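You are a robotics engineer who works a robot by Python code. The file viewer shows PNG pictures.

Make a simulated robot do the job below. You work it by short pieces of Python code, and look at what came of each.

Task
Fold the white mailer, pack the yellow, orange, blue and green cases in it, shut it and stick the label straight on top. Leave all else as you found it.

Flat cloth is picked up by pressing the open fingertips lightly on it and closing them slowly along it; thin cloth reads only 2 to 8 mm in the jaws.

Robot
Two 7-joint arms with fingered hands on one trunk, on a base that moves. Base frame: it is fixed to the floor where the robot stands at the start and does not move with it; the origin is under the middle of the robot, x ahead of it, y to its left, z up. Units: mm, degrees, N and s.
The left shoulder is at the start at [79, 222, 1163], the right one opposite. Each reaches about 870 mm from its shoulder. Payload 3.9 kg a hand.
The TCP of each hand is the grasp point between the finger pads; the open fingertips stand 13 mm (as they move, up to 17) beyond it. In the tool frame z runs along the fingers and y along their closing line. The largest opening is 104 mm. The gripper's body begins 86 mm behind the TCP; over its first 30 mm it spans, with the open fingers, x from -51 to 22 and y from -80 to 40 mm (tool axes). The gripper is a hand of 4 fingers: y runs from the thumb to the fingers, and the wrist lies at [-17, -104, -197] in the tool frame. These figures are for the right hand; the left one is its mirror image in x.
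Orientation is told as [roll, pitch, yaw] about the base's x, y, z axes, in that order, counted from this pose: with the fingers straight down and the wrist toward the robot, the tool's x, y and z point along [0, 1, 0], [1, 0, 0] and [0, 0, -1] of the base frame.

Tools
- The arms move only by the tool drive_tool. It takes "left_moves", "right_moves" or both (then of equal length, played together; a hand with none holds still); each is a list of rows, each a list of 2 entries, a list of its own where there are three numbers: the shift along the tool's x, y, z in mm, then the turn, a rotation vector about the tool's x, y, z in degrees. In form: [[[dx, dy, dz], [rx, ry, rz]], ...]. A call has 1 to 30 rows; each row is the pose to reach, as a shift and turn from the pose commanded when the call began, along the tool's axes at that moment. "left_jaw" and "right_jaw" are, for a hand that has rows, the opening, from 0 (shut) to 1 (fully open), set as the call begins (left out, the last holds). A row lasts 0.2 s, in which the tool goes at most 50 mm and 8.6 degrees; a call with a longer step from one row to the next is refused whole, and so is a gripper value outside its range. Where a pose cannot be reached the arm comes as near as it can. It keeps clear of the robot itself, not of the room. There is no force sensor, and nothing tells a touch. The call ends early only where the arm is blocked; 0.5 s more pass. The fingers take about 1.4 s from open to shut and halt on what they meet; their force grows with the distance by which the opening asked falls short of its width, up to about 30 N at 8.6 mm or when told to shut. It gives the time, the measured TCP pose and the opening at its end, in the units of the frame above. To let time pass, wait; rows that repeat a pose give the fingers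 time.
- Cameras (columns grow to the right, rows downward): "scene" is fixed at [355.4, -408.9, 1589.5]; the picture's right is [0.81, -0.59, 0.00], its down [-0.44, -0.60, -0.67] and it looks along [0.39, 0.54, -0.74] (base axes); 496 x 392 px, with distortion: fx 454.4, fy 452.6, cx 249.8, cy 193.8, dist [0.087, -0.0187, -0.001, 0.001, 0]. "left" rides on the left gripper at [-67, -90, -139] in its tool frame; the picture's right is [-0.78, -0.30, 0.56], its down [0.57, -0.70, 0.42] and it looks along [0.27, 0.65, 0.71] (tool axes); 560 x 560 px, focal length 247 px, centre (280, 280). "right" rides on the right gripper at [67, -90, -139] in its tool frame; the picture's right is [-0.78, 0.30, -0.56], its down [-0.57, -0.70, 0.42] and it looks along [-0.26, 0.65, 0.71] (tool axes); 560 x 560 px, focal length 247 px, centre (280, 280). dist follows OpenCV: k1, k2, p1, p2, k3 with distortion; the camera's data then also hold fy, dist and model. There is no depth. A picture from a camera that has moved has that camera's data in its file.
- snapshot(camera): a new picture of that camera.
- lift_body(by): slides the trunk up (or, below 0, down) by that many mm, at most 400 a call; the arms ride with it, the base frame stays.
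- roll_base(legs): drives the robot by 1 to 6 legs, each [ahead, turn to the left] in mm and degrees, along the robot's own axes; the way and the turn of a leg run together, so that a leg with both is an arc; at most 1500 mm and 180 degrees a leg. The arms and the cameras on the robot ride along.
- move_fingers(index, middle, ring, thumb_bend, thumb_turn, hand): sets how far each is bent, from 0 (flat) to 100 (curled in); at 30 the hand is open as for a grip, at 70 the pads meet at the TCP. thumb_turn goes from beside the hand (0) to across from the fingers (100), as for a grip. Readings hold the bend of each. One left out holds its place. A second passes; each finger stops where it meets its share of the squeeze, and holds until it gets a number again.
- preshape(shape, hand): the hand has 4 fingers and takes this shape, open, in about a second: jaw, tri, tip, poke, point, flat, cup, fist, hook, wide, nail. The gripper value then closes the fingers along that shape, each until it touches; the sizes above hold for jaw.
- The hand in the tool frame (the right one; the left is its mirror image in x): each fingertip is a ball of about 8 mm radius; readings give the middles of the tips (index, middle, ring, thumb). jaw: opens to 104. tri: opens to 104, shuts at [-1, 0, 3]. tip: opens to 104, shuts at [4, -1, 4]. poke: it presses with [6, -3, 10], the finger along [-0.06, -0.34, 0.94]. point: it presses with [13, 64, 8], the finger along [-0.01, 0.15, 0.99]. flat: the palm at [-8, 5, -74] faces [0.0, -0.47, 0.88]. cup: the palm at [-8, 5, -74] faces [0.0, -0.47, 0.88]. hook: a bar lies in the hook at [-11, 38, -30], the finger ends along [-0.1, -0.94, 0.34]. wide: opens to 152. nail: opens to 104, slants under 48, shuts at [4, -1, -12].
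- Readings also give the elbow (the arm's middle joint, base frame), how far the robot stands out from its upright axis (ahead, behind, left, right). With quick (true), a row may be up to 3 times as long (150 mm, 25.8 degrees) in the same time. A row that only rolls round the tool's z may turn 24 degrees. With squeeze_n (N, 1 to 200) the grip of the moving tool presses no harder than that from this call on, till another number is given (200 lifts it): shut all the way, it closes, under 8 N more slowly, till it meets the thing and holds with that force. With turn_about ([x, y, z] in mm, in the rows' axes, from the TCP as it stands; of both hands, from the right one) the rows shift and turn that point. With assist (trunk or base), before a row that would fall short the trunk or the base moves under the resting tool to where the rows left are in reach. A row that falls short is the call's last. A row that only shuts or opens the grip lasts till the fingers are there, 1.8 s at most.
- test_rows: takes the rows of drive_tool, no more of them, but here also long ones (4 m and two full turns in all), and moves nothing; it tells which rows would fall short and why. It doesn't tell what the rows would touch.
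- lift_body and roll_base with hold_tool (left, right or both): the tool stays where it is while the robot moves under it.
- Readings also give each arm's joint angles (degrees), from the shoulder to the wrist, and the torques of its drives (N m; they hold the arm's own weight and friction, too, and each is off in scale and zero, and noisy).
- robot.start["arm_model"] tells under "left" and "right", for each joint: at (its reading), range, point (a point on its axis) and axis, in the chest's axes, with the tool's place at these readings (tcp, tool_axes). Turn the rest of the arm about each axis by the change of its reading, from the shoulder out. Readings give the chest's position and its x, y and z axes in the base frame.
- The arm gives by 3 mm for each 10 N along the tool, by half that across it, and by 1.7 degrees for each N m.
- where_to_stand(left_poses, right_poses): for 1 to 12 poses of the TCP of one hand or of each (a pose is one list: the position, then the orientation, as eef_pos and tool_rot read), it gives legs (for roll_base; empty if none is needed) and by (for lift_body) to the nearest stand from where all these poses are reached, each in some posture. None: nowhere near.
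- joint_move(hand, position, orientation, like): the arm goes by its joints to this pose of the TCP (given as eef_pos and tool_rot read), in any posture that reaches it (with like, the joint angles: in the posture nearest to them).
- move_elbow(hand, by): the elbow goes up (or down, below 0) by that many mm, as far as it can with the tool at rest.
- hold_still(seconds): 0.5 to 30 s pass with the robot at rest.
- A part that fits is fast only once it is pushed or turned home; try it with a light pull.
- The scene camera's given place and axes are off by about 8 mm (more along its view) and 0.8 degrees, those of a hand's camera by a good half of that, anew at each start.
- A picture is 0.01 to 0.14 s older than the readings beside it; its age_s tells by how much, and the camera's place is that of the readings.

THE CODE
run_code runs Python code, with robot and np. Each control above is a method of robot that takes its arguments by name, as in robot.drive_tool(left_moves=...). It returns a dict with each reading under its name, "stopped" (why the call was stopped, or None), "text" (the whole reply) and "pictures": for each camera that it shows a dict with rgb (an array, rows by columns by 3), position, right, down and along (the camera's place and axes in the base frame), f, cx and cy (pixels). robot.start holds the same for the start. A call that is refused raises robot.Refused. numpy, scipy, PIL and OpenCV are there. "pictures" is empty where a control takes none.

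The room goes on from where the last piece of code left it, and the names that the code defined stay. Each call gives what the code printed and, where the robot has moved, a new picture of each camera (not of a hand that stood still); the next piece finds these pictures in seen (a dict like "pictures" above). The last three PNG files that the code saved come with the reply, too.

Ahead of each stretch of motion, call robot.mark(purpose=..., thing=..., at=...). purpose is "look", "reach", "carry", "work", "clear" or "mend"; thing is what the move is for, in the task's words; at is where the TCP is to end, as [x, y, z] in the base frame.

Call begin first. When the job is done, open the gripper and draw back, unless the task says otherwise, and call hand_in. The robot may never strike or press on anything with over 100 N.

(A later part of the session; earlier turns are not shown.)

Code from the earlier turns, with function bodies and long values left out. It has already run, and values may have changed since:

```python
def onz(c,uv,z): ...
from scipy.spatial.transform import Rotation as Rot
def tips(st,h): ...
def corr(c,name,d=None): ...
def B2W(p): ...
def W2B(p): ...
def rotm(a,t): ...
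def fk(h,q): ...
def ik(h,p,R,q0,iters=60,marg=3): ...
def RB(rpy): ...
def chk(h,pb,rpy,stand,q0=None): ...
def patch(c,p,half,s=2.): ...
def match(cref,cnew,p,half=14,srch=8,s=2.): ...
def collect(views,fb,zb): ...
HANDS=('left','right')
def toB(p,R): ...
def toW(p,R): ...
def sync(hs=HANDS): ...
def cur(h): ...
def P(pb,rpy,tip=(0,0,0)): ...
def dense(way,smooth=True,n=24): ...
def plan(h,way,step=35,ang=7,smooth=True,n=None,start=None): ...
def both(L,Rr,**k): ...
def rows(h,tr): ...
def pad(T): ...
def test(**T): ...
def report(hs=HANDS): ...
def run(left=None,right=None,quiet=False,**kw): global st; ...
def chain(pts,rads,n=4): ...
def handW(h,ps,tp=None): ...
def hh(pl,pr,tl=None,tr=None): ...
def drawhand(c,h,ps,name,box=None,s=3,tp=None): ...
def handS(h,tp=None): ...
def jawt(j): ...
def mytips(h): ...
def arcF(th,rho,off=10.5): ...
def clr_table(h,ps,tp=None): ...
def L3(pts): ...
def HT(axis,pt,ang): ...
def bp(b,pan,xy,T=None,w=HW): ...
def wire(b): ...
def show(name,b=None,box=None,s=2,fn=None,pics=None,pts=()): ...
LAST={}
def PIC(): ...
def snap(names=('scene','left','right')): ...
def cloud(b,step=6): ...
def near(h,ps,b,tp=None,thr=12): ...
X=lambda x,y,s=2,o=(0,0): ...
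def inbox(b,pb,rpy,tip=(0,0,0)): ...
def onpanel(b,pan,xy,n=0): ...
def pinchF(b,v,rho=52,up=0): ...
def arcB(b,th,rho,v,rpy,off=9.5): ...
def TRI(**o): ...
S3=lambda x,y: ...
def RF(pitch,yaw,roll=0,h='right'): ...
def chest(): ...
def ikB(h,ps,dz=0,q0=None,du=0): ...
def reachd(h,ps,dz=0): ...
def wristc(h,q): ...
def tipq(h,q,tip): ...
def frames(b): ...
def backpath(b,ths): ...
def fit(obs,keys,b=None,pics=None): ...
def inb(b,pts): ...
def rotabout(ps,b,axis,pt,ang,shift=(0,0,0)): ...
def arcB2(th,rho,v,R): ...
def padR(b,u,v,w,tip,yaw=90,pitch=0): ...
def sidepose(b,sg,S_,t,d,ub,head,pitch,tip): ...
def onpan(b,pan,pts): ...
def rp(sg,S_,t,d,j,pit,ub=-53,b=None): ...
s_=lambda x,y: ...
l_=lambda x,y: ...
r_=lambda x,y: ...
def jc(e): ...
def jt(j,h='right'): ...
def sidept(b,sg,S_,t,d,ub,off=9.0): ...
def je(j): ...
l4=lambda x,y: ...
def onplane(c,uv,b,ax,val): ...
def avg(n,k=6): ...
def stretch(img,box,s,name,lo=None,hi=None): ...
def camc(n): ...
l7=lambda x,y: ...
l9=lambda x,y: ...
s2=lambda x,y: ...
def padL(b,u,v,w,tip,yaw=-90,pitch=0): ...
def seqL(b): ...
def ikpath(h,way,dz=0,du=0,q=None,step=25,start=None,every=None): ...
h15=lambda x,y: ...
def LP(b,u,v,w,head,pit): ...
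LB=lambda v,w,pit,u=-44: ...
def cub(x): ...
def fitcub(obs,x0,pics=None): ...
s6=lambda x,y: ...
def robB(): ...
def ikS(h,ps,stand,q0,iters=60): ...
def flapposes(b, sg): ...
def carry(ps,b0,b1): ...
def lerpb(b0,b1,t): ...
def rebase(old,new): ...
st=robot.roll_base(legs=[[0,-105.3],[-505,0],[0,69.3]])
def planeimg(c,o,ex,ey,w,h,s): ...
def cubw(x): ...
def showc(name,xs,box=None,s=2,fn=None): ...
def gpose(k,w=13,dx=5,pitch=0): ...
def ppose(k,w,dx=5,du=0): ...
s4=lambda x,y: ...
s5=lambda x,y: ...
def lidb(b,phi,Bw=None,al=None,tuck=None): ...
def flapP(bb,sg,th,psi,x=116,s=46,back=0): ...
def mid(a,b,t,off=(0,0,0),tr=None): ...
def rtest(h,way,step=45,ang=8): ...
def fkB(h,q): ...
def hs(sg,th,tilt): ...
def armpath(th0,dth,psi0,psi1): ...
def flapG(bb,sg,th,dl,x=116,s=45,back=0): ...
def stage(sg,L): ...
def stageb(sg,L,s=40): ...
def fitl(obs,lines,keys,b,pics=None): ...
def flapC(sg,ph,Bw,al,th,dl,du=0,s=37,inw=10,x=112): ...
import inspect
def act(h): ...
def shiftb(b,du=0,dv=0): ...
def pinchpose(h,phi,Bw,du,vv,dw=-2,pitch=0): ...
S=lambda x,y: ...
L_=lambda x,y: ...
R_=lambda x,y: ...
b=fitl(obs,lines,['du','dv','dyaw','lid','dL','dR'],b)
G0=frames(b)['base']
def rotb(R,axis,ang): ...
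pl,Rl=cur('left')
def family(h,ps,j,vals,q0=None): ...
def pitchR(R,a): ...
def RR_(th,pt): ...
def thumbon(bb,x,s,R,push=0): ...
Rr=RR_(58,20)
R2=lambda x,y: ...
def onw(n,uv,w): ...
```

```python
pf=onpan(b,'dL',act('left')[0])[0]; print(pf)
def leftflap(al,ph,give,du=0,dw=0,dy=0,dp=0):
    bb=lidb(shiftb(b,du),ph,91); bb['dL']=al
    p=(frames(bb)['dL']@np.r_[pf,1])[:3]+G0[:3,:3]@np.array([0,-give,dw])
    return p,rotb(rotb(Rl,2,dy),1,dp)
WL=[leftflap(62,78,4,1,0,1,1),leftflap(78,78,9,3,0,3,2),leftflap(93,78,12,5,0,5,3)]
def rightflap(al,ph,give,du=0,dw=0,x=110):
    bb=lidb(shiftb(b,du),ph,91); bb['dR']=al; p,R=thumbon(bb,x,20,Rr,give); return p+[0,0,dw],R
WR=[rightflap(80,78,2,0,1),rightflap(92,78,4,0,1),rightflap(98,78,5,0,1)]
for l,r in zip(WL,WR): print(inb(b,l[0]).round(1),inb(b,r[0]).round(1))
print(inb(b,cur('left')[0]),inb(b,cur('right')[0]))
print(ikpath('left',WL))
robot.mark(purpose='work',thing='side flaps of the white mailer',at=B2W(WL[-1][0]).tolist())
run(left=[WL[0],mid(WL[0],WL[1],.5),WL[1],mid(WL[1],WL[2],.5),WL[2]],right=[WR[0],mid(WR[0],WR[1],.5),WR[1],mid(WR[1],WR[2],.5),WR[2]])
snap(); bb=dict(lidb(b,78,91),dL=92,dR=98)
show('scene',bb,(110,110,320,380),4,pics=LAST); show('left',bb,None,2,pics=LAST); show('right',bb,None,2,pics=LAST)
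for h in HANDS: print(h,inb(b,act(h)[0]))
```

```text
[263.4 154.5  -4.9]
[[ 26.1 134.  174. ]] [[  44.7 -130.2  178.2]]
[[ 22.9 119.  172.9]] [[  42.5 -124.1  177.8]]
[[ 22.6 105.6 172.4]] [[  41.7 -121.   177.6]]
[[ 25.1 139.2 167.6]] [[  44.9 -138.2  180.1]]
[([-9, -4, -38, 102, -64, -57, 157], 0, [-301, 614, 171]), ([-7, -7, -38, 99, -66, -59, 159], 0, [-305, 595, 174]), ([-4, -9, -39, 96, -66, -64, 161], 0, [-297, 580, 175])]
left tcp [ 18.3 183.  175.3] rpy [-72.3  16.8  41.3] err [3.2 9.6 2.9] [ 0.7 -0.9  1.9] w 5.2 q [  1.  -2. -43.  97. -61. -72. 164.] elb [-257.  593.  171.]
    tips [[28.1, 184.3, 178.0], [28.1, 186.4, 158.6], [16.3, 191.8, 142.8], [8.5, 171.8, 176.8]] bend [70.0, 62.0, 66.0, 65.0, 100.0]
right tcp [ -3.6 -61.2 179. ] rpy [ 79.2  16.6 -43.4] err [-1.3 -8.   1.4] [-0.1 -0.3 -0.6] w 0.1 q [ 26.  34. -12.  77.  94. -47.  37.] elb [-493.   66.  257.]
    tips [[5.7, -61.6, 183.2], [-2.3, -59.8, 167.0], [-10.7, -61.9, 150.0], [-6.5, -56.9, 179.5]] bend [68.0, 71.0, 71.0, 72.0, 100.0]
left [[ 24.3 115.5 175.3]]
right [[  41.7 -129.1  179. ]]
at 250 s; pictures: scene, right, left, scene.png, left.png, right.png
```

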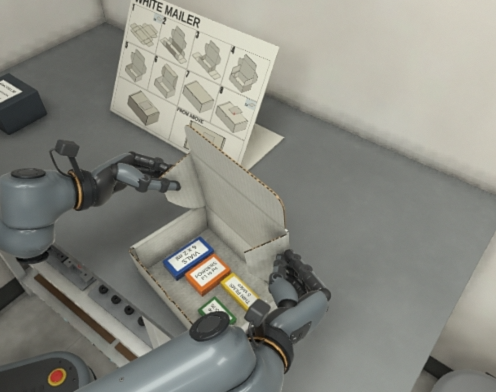

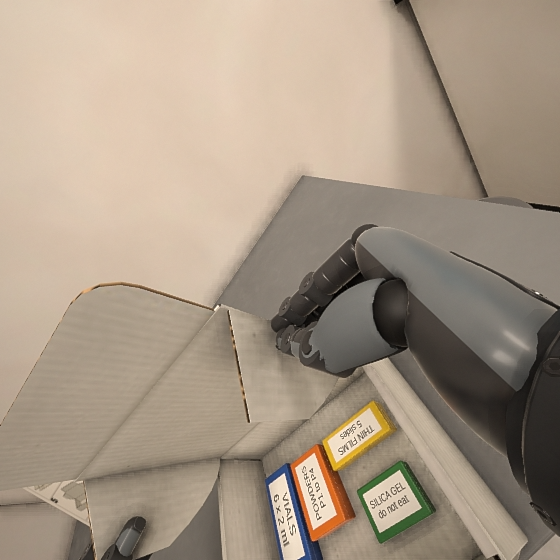

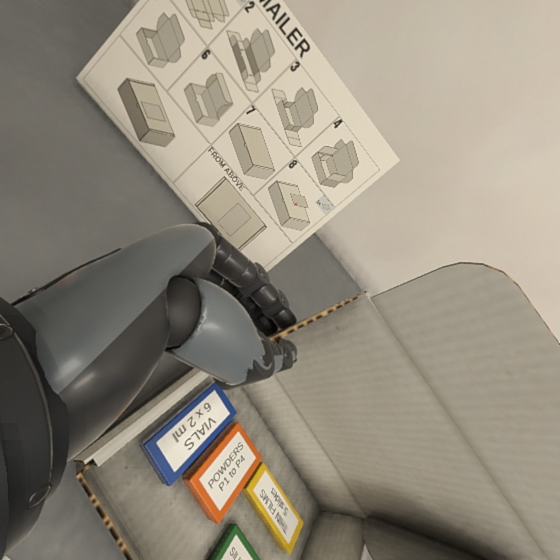

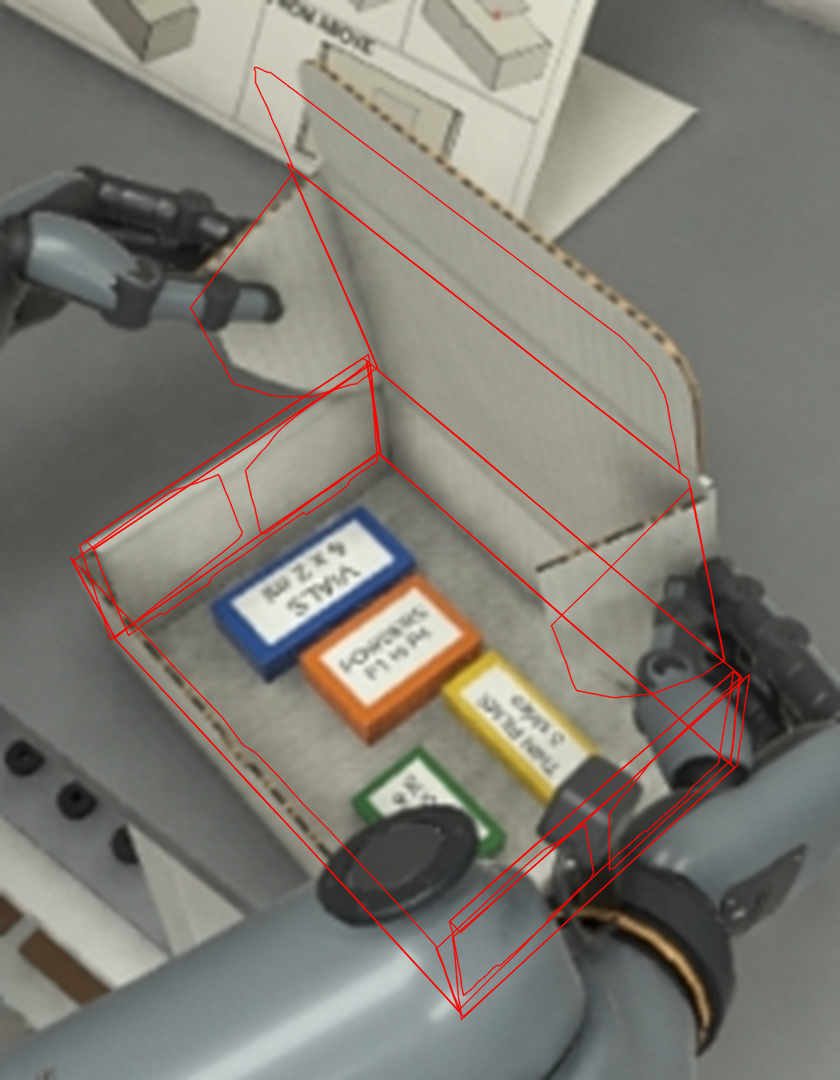

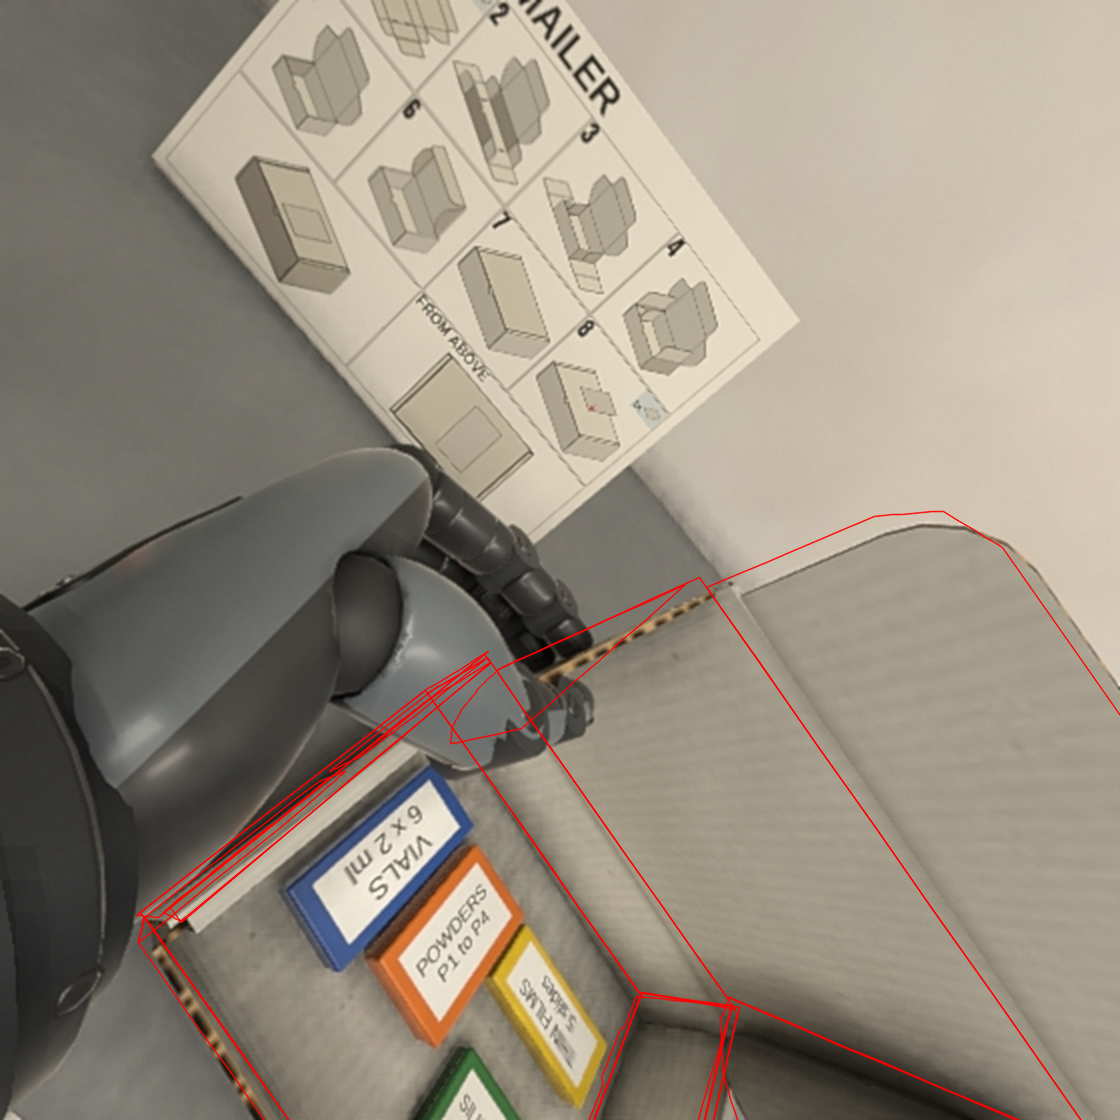

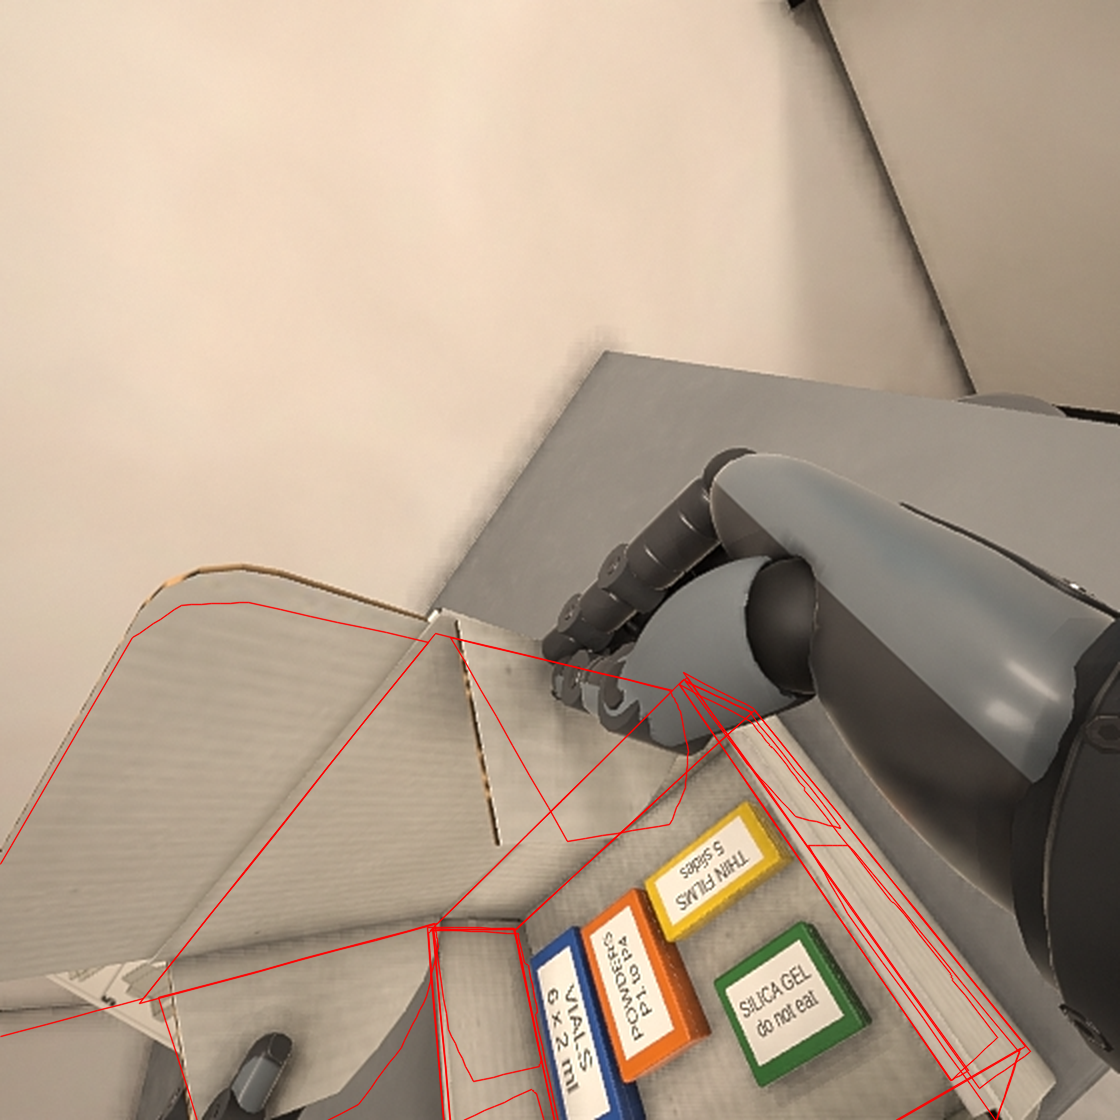

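```python
L2=R2
obs=[('scene','lid',(315,114),S(312,170)),('scene','lid',(315,-114),S(707,483)),('scene','dR',(286,-180),S(537,571)),('scene','base',(80,118),S(390,474)),('scene','dL',(227,180),S(228,365)),
('right','lid',(315,-114),R2(439,610)),('right','lid',(315,114),R2(146,966)),('right','dR',(286,-180),R2(499,845)),('right','base',(80,118),R2(522,921)),('right','SR',(-82.5,-201),R2(1055,1085)),
('left','lid',(315,114),L2(732,585)),('left','base',(80,-118),L2(643,1022)),('left','SL',(-82.5,201),L2(175,926))]
lines=[('left','dL',(308.5,114),(286,180),L2(545,680)),('right','dL',(308.5,114),(286,180),R2(190,1110)),('scene','dL',(308.5,114),(286,180),S(200,268))]
b=fitl(obs,lines,['du','dv','dyaw','lid','dL','dR'],bb)
b2=fitl(obs,lines,['du','dv','dyaw','B','lid','dL','dR','roll','pitch'],b)
show('scene',b,(110,110,320,380),4,pics=LAST); show('right',b,(0,260,560,560),2.2,pics=LAST)
for h in HANDS: print(h,inb(b,act(h)[0]))
print(onpan(b,'dL',W2B(tips(st,'left'))).round(1)); print(onpan(b,'dR',W2B(tips(st,'right'))).round(1))
```

```text
{'du': -27.9, 'dv': 65.9, 'dyaw': -10.8, 'lid': 8.2, 'dL': 79.1, 'dR': 123.0} phi 80.8 res [ 2.3  1.5  1.4  2.1  0.9  3.5  2.6  1.9  3.2 22.7  3.6  7.1  2.6  0.3  0.6  1.3]
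{'du': -27.8, 'dv': 63.7, 'dyaw': -11.1, 'B': 92.3, 'lid': 6.2, 'dL': 78.7, 'dR': 121.2, 'roll': -0.4, 'pitch': 0.3} phi 81.5 res [ 2.6  1.   0.7  3.2  1.   2.3  1.6  0.4  4.7 21.7  1.9  4.7  1.1  0.1  1.3  0.8]
left [[ 23.5 123.7 175.3]]
right [[  47.7 -120.3  179. ]]
[[264.4 145.8  -6.2]
 [245.3 149.7  -7.5]
 [231.7 165.   -7.7]
 [265.9 159.4  12.7]]
[[ 265.7 -115.8   -6.2]
 [ 251.  -124.9  -11.8]
 [ 235.5 -131.7  -20.6]
 [ 264.1 -128.2  -11.5]]
at 250 s; pictures: scene.png, right.png
```

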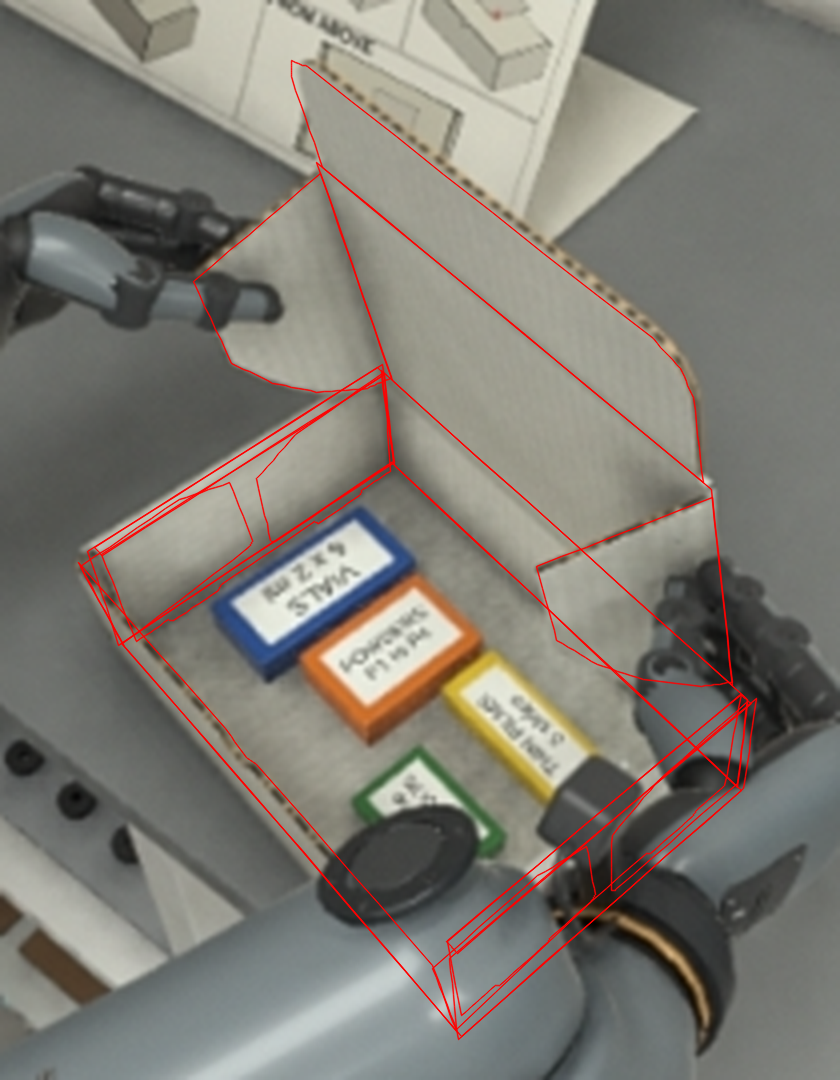

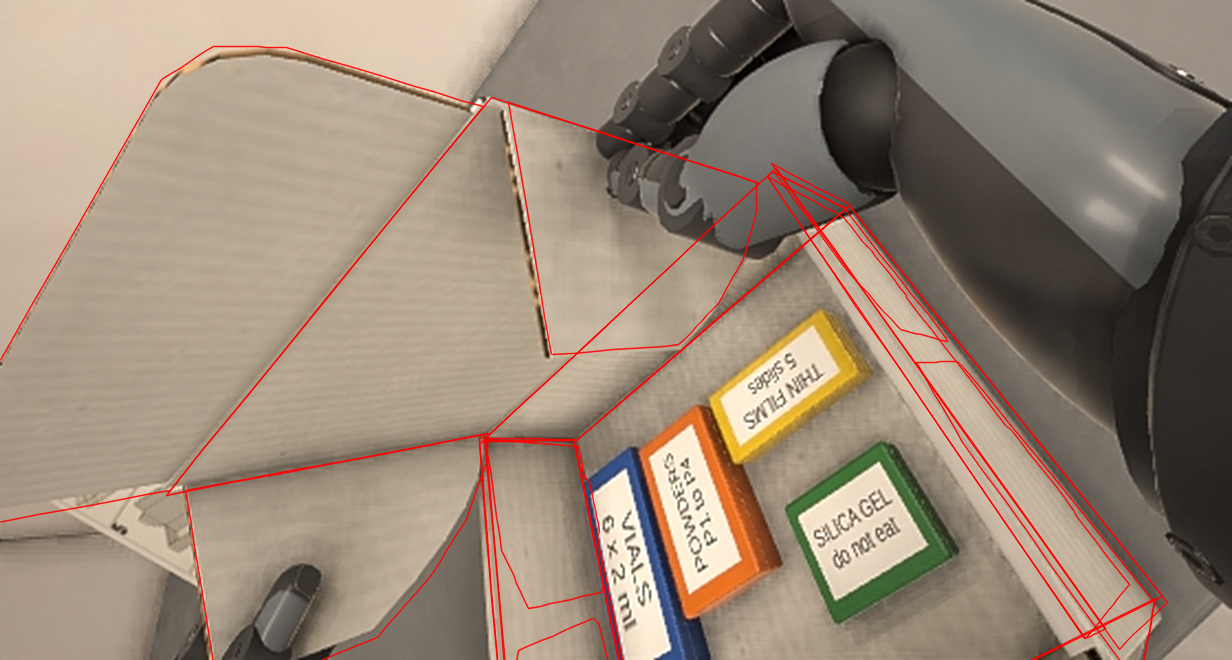

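```python
G0=frames(b)['base']
def sh(h,d,ps=None):
    p,R=ps or cur(h); return p+G0[:3,:3]@np.array(d,float),R
robot.mark(purpose='work',thing='side flaps of the white mailer',at=B2W(sh('left',(0,-9,0))[0]).tolist())
run(left=[sh('left',(0,-4.5,0)),sh('left',(0,-9,0))],right=[sh('right',(1,2,0)),sh('right',(2,4,0))])
snap(); bb=dict(b,dL=90)
show('scene',bb,(110,110,320,380),4,pics=LAST); show('left',bb,None,2,pics=LAST); show('right',bb,None,2,pics=LAST)
for h in HANDS: print(h,inb(b,act(h)[0]))
```

```text
left tcp [ 16.9 177.5 177.3] rpy [-72.3  16.5  42.1] err [ 3.5 12.9  4.9] [ 0.9 -1.1  2.7] w 5.5 q [  4.  -1. -44.  96. -60. -75. 166.] elb [-247.  588.  171.]
    tips [[29.0, 180.1, 180.3], [29.3, 181.9, 159.5], [14.4, 186.7, 145.1], [7.2, 165.0, 177.8]] bend [68.0, 60.0, 66.0, 65.0, 100.0]
right tcp [ -2.6 -61.3 179.1] rpy [ 79.2  16.5 -43.7] err [ -3.  -11.6   1.5] [-0.2 -0.3 -0.9] w 0.1 q [ 26.  34. -12.  77.  93. -46.  38.] elb [-491.   64.  254.]
    tips [[7.7, -62.7, 182.1], [-1.2, -59.9, 167.1], [-9.6, -62.8, 149.9], [-5.2, -57.0, 179.9]] bend [67.0, 71.0, 71.0, 72.0, 100.0]
left [[ 23.1 118.  177.3]]
right [[  48.7 -120.2  179.1]]
at 251 s; pictures: scene, left, scene.png, left.png, right.png
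```

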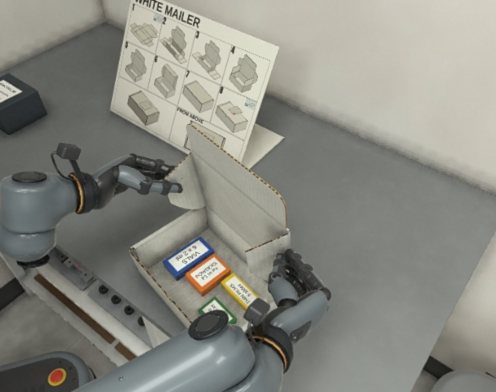

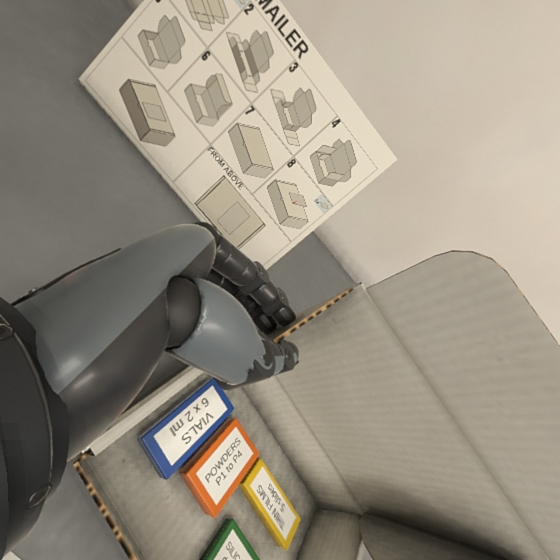

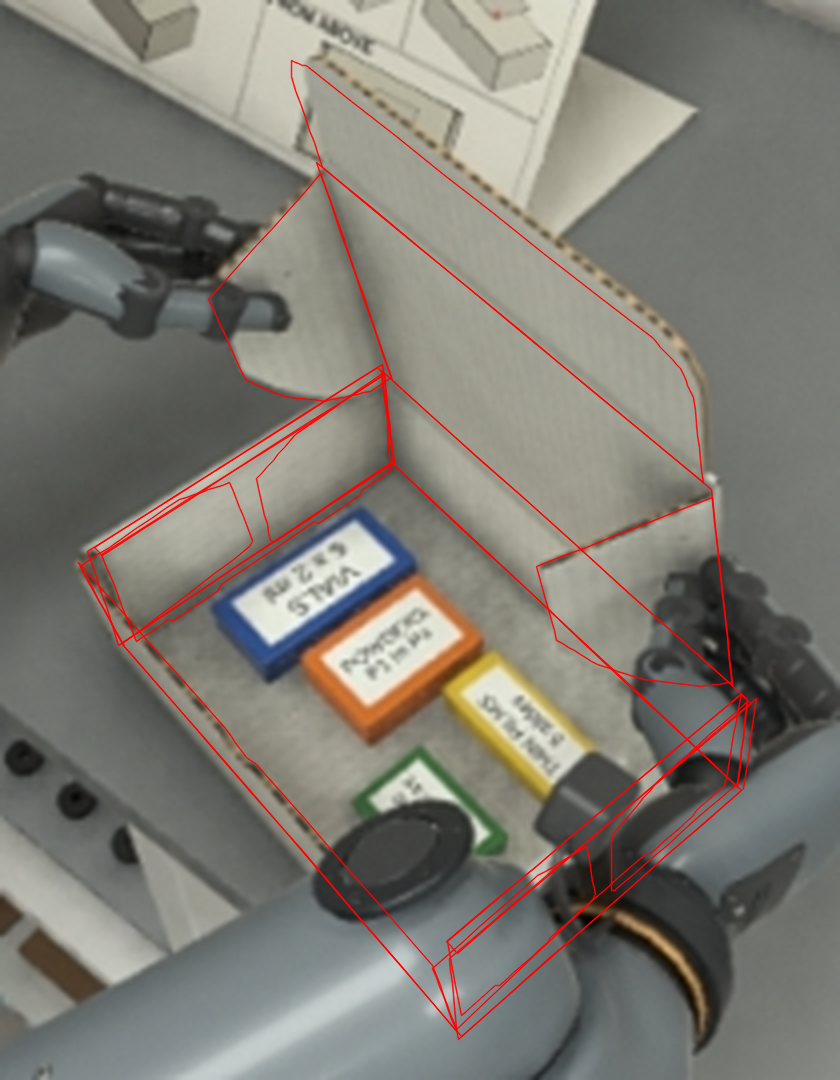

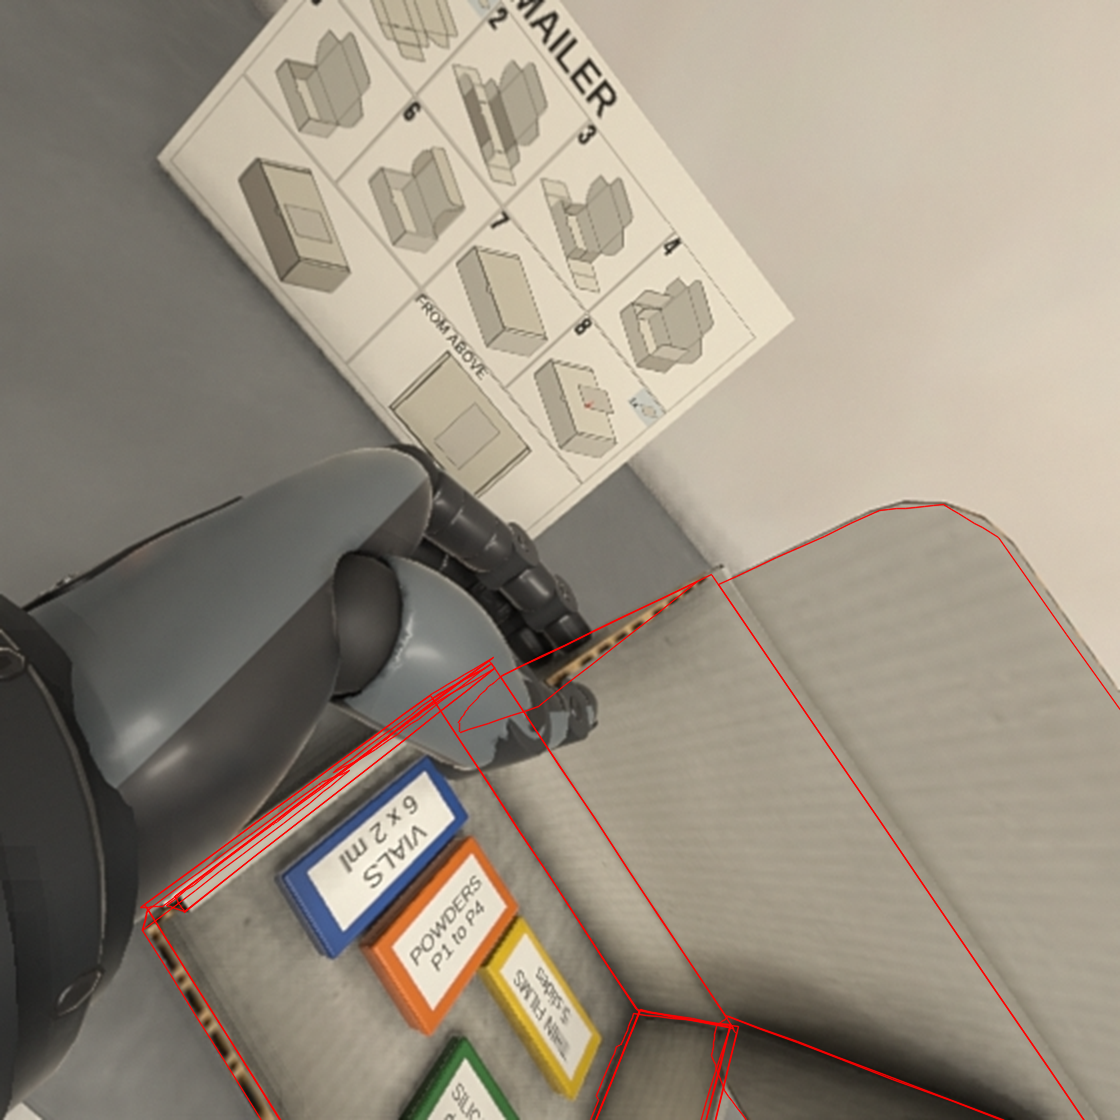

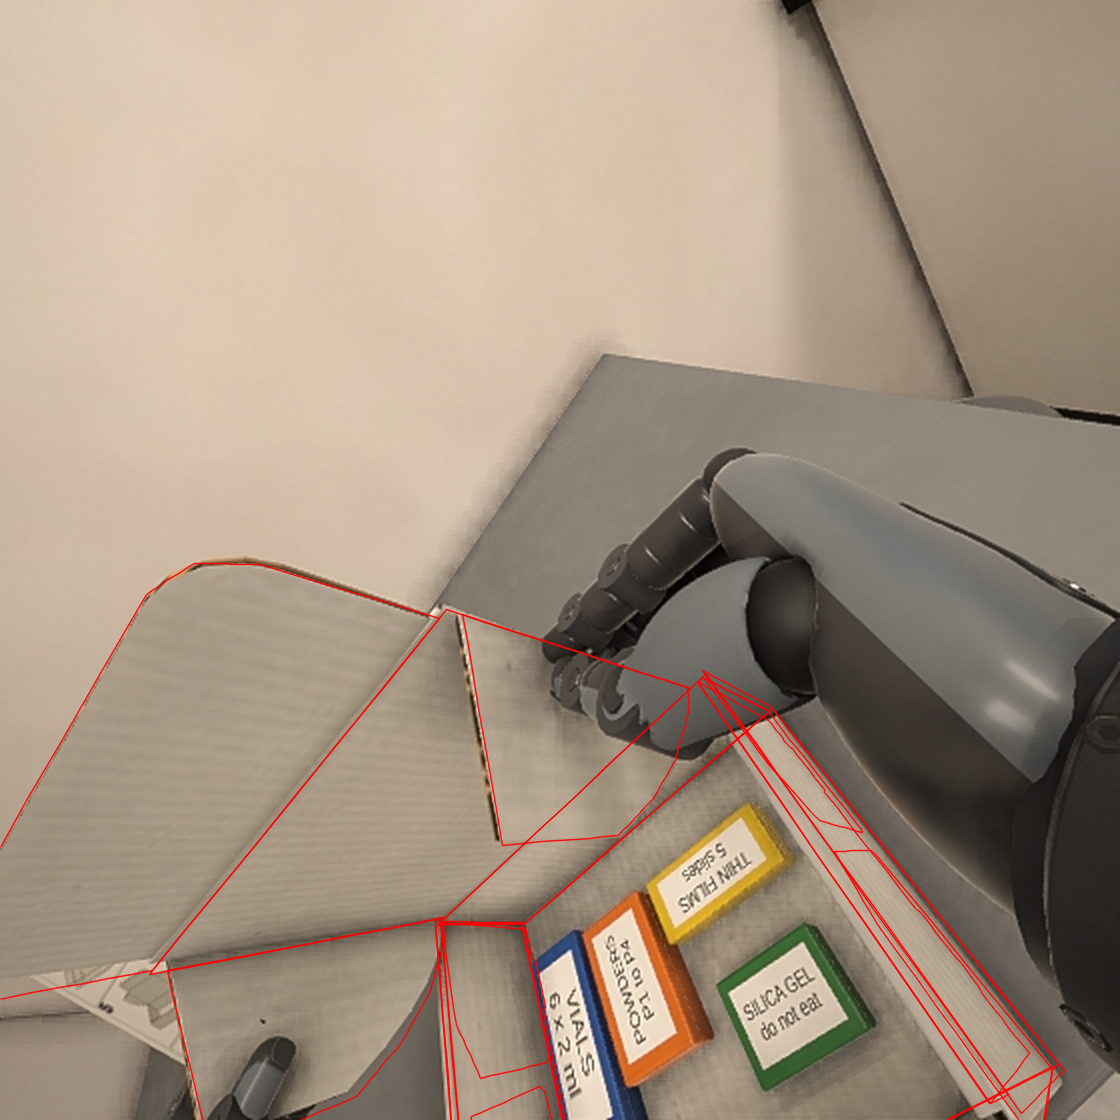

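```python
b=dict(lidb(b,82.3,91),dL=87.5); BA=dict(b); BOX=dict(b)
ref={'left':act('left')[0],'right':W2B(tips(st,'right'))[[0,3]].mean(0)}
PL={h:onpan(b,'lid',ref[h])[0] for h in HANDS}; C0={h:cur(h) for h in HANDS}; print(PL)
def low(h,phi,du,dv=0,dw=0,dp=0):
    p=(frames(lidb(shiftb(BA,du),phi,91))['lid']@np.r_[PL[h],1])[:3]+G0[:3,:3]@np.array([0,dv,dw])
    D=Rot.from_rotvec(G0[:3,1]*np.radians(dp)).as_matrix()
    return p+D@(C0[h][0]-ref[h]),D@C0[h][1]
WL=[low('left',79,0,-2,-.5,1),low('left',75,1,-2,-1,2),low('left',71,2,-2,-1,3),low('left',67,4,-2,-1,4)]
WR=[low('right',79,0,0,-.5,-2),low('right',75,1,0,-1,-5),low('right',71,2,0,-1,-8),low('right',67,3,0,-1,-11)]
WL2=[low('left',62,8,-2,-1,6),low('left',57,12,-2,-1,8)]; WR2=[low('right',62,6,0,-1,-14),low('right',57,9,0,-1,-17)]
print(ikpath('left',WL+WL2)); print(ikpath('right',WR+WR2))
test(left=WL+WL2,right=WR+WR2)
print(near('right',WR2[-1],lidb(shiftb(BA,9),57,91),mytips('right'),20),clr_table('right',WR2[-1]))
robot.mark(purpose='work',thing='white mailer lid with its side flaps',at=B2W(WL[-1][0]).tolist())
run(left=WL,right=WR)
snap(); bb=lidb(shiftb(BA,3),68,91)
show('scene',bb,(110,110,320,380),4,pics=LAST); show('left',bb,None,2,pics=LAST); show('right',bb,None,2,pics=LAST)
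```

```text
{'left': array([264.2, 118. ,  43.3]), 'right': array([ 263.9, -118. ,   14. ])}
[([-1, -8, -41, 94, -64, -67, 162], 0, [-284, 576, 174]), ([-3, -9, -41, 94, -65, -66, 162], 0, [-294, 576, 175]), ([-4, -9, -41, 94, -65, -67, 162], 0, [-298, 577, 175]), ([-4, -10, -42, 94, -64, -67, 162], 0, [-301, 578, 176]), ([-5, -10, -42, 94, -63, -67, 161], 0, [-303, 577, 176]), ([-5, -10, -42, 94, -61, -68, 160], 0, [-304, 577, 176])]
[([24, 32, -11, 79, 94, -47, 35], 0, [-496, 76, 248]), ([22, 30, -8, 78, 95, -47, 30], 0, [-497, 85, 240]), ([21, 28, -4, 78, 97, -48, 25], 0, [-497, 95, 232]), ([20, 26, -1, 77, 99, -50, 19], 0, [-495, 105, 224]), ([19, 23, 2, 75, 100, -52, 13], 0, [-491, 115, 218]), ([19, 20, 6, 73, 101, -55, 8], 0, [-484, 123, 214])]
every row is in reach
left fingertips at the last pose, as now bent (base frame): [[558.0, 81.0, 991.0], [555.0, 81.0, 970.0], [537.0, 82.0, 958.0], [540.0, 61.0, 993.0]]
right fingertips at the last pose, as now bent (base frame): [[593.0, -132.0, 1011.0], [589.0, -132.0, 994.0], [588.0, -136.0, 975.0], [581.0, -131.0, 1005.0]]
{'mid-lid': 9, 'thumb-lid': 11, 'idx-lid': -3, 'mid-dR': -4, 'ring-dR': 6, 'thumb-dR': -6, 'idx-dR': -7} (107.4, 'palm')
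left tcp [ -5.6 176.3 158.8] rpy [-69.6  18.5  42.8] err [2.  9.7 5.8] [ 0.8 -1.8  2.5] w 6.1 q [  3.  -1. -48.  96. -58. -77. 168.] elb [-251.  593.  170.]
    tips [[9.7, 180.2, 160.3], [7.2, 181.3, 140.3], [-11.0, 185.5, 128.1], [-17.5, 162.8, 159.3]] bend [65.0, 58.0, 68.0, 64.0, 100.0]
right tcp [-26.  -56.2 170. ] rpy [ 85.2   6.9 -42.7] err [ -3.9 -10.9   4.8] [-0.2 -0.6 -1.2] w 0.1 q [ 20.  29.  -4.  76. 103. -47.  18.] elb [-501.   90.  233.]
    tips [[-15.8, -57.5, 175.7], [-22.4, -55.3, 158.5], [-27.4, -58.9, 140.1], [-28.7, -51.9, 170.1]] bend [65.0, 71.0, 71.0, 72.0, 100.0]
at 252 s; pictures: scene, right, left, scene.png, left.png, right.png
```

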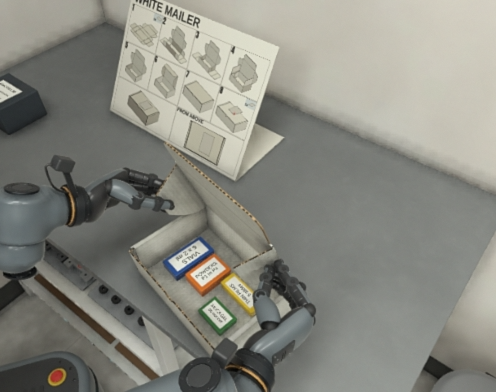

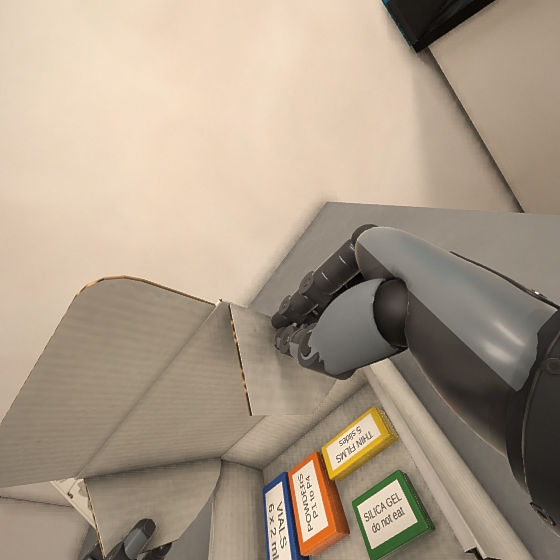

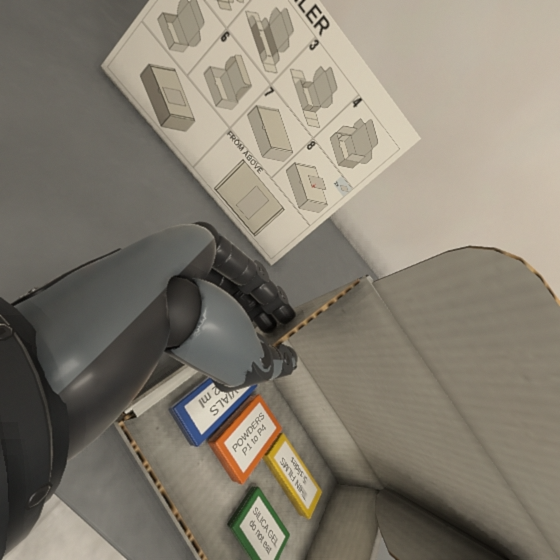

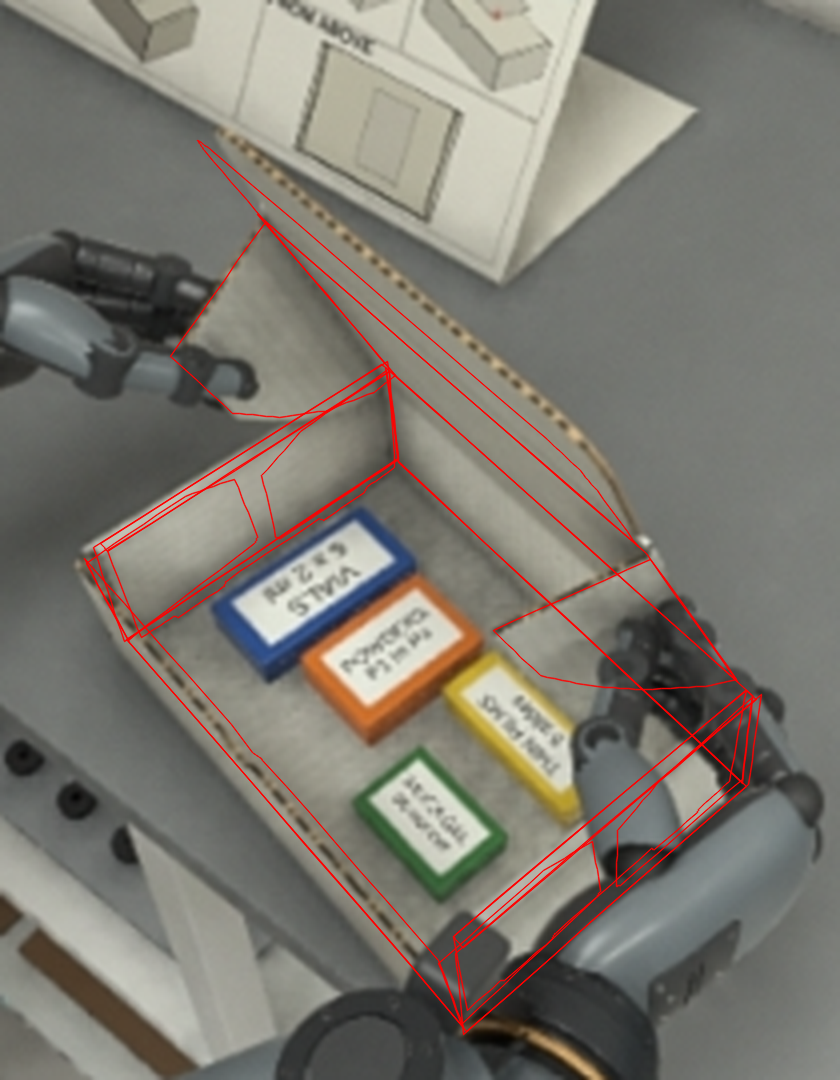

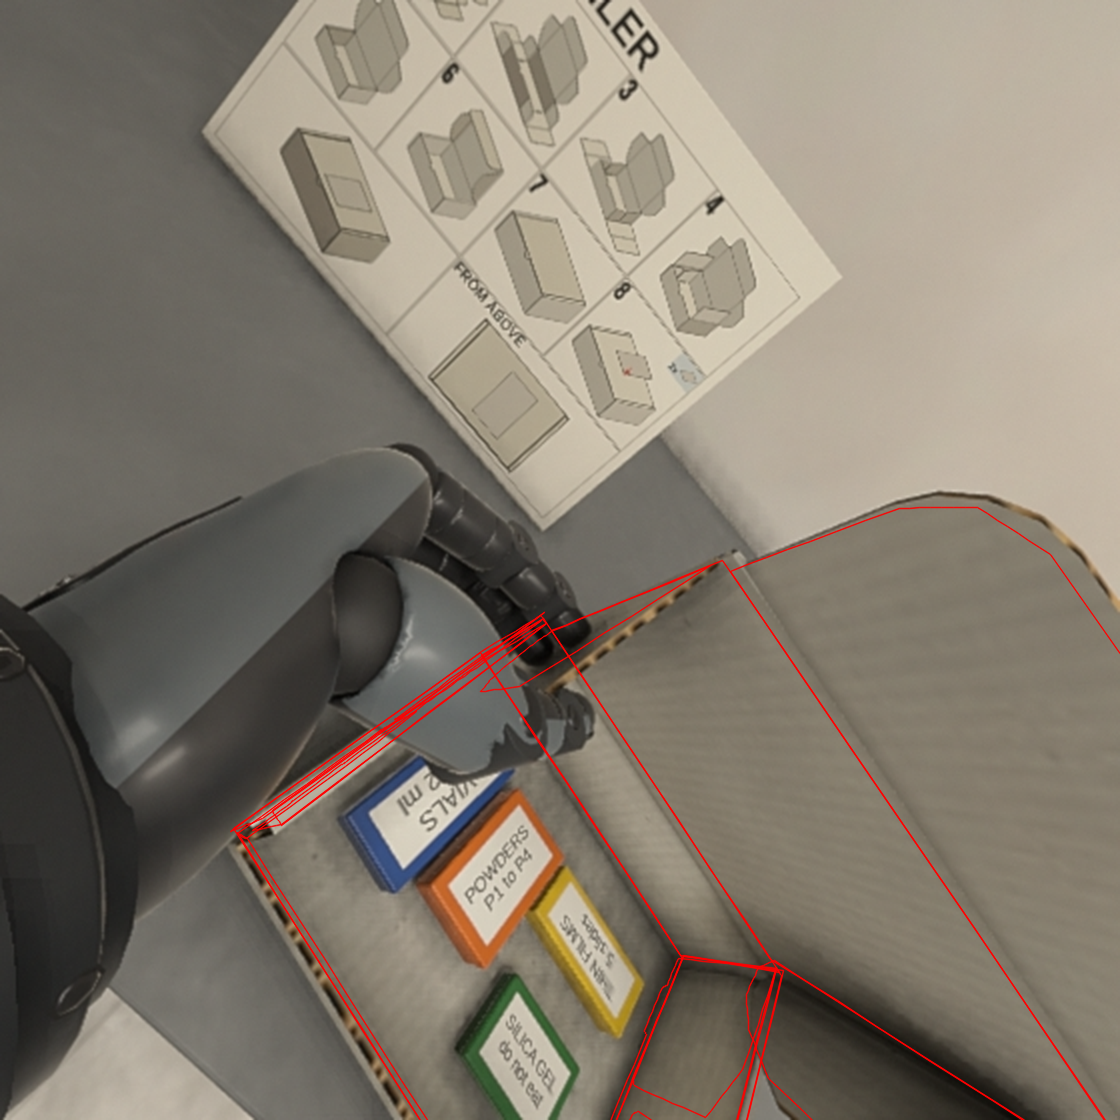

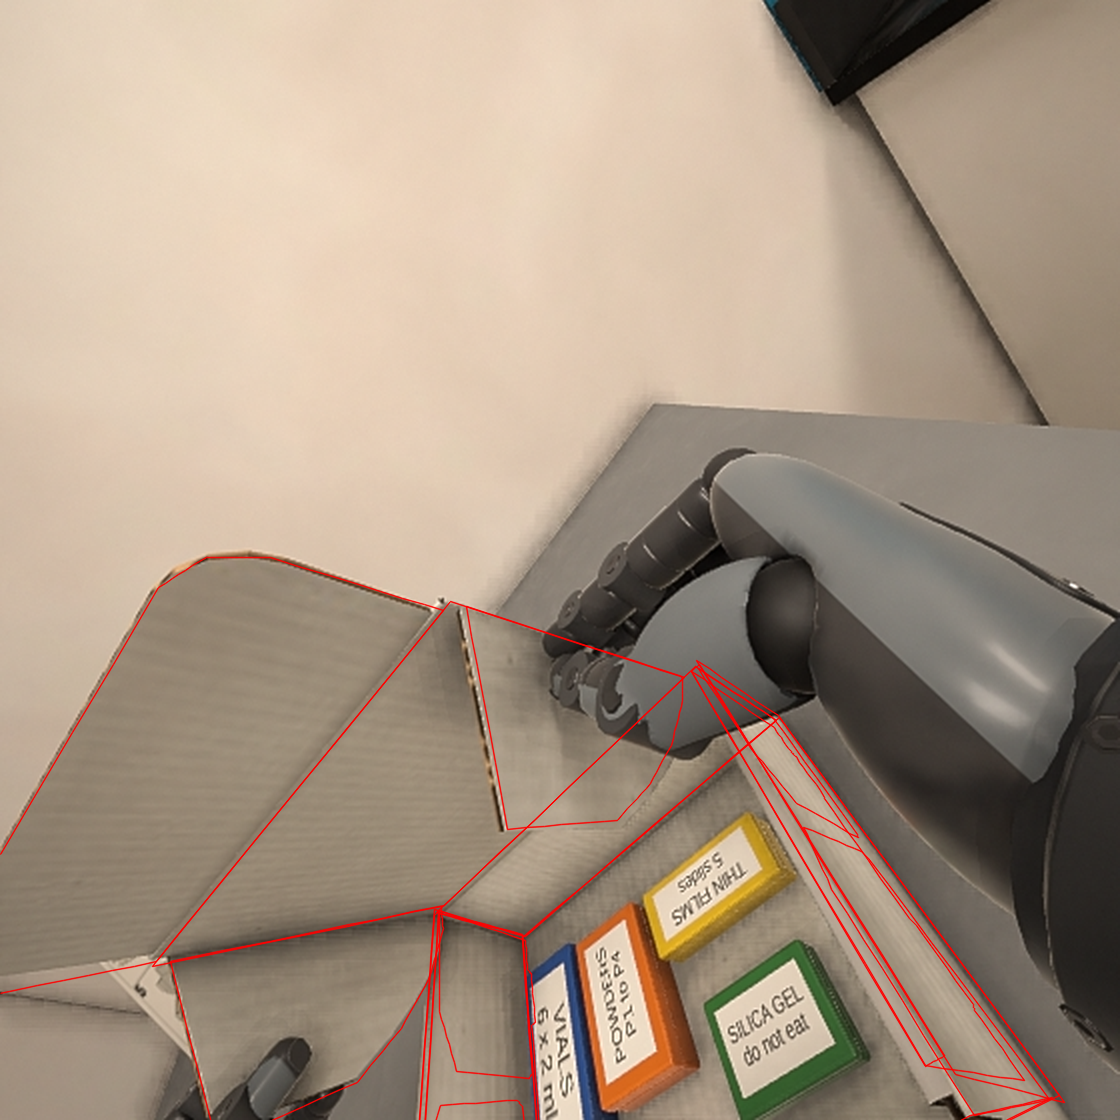

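```python
obs=[('scene','lid',(315,114),S(262,208)),('scene','lid',(315,-114),S(647,541)),('scene','dR',(286,-180),S(497,632)),('scene','base',(80,118),S(392,474)),('scene','dL',(227,180),S(237,418)),('scene','dL',(286,180),S(173,350)),('scene','SL',(-82.5,201),S(80,555)),
('right','lid',(315,-114),R2(441,602)),('right','lid',(315,114),R2(152,958)),('right','dR',(286,-180),R2(502,830)),('right','base',(80,118),R2(524,938)),('right','dL',(227,180),R2(360,1083)),
('left','lid',(315,114),L2(738,553)),('left','base',(80,-118),L2(680,968)),('left','SL',(-82.5,201),L2(236,845))]
lines=[('left','dL',(308.5,114),(286,180),L2(550,688)),('right','dL',(308.5,114),(286,180),R2(207,1110))]
b=fitl(obs,lines,['du','dv','dyaw','lid','dL','dR'],bb)
print(onpan(b,'dL',W2B(tips(st,'left'))).round(1)-[156.5,114,0]); print(onpan(b,'dR',W2B(tips(st,'right'))).round(1)-[156.5,-114,0])
avg('right',3); show('right',None,(60,440,300,560),5,pics=LAST); show('scene',None,(120,150,230,240),9,pics=LAST)
```

```text
{'du': -32.3, 'dv': 66.3, 'dyaw': -11.5, 'lid': 17.7, 'dL': 92.7, 'dR': 119.6} phi 71.3 res [0.5 2.  2.1 0.8 1.3 1.1 0.5 3.8 2.3 0.3 3.3 4.1 1.6 4.7 8.9 1.8 3.1]
[[ 99.2  30.8  -6.7]
 [ 81.1  39.7  -7.6]
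 [ 75.6  61.2  -9.2]
 [105.7  54.   14.7]]
[[106.6  -2.3  -5.1]
 [ 92.5 -13.2 -10.3]
 [ 76.5 -19.5 -19.1]
 [105.7 -16.6  -9.9]]
at 252 s; pictures: right.png, scene.png
```

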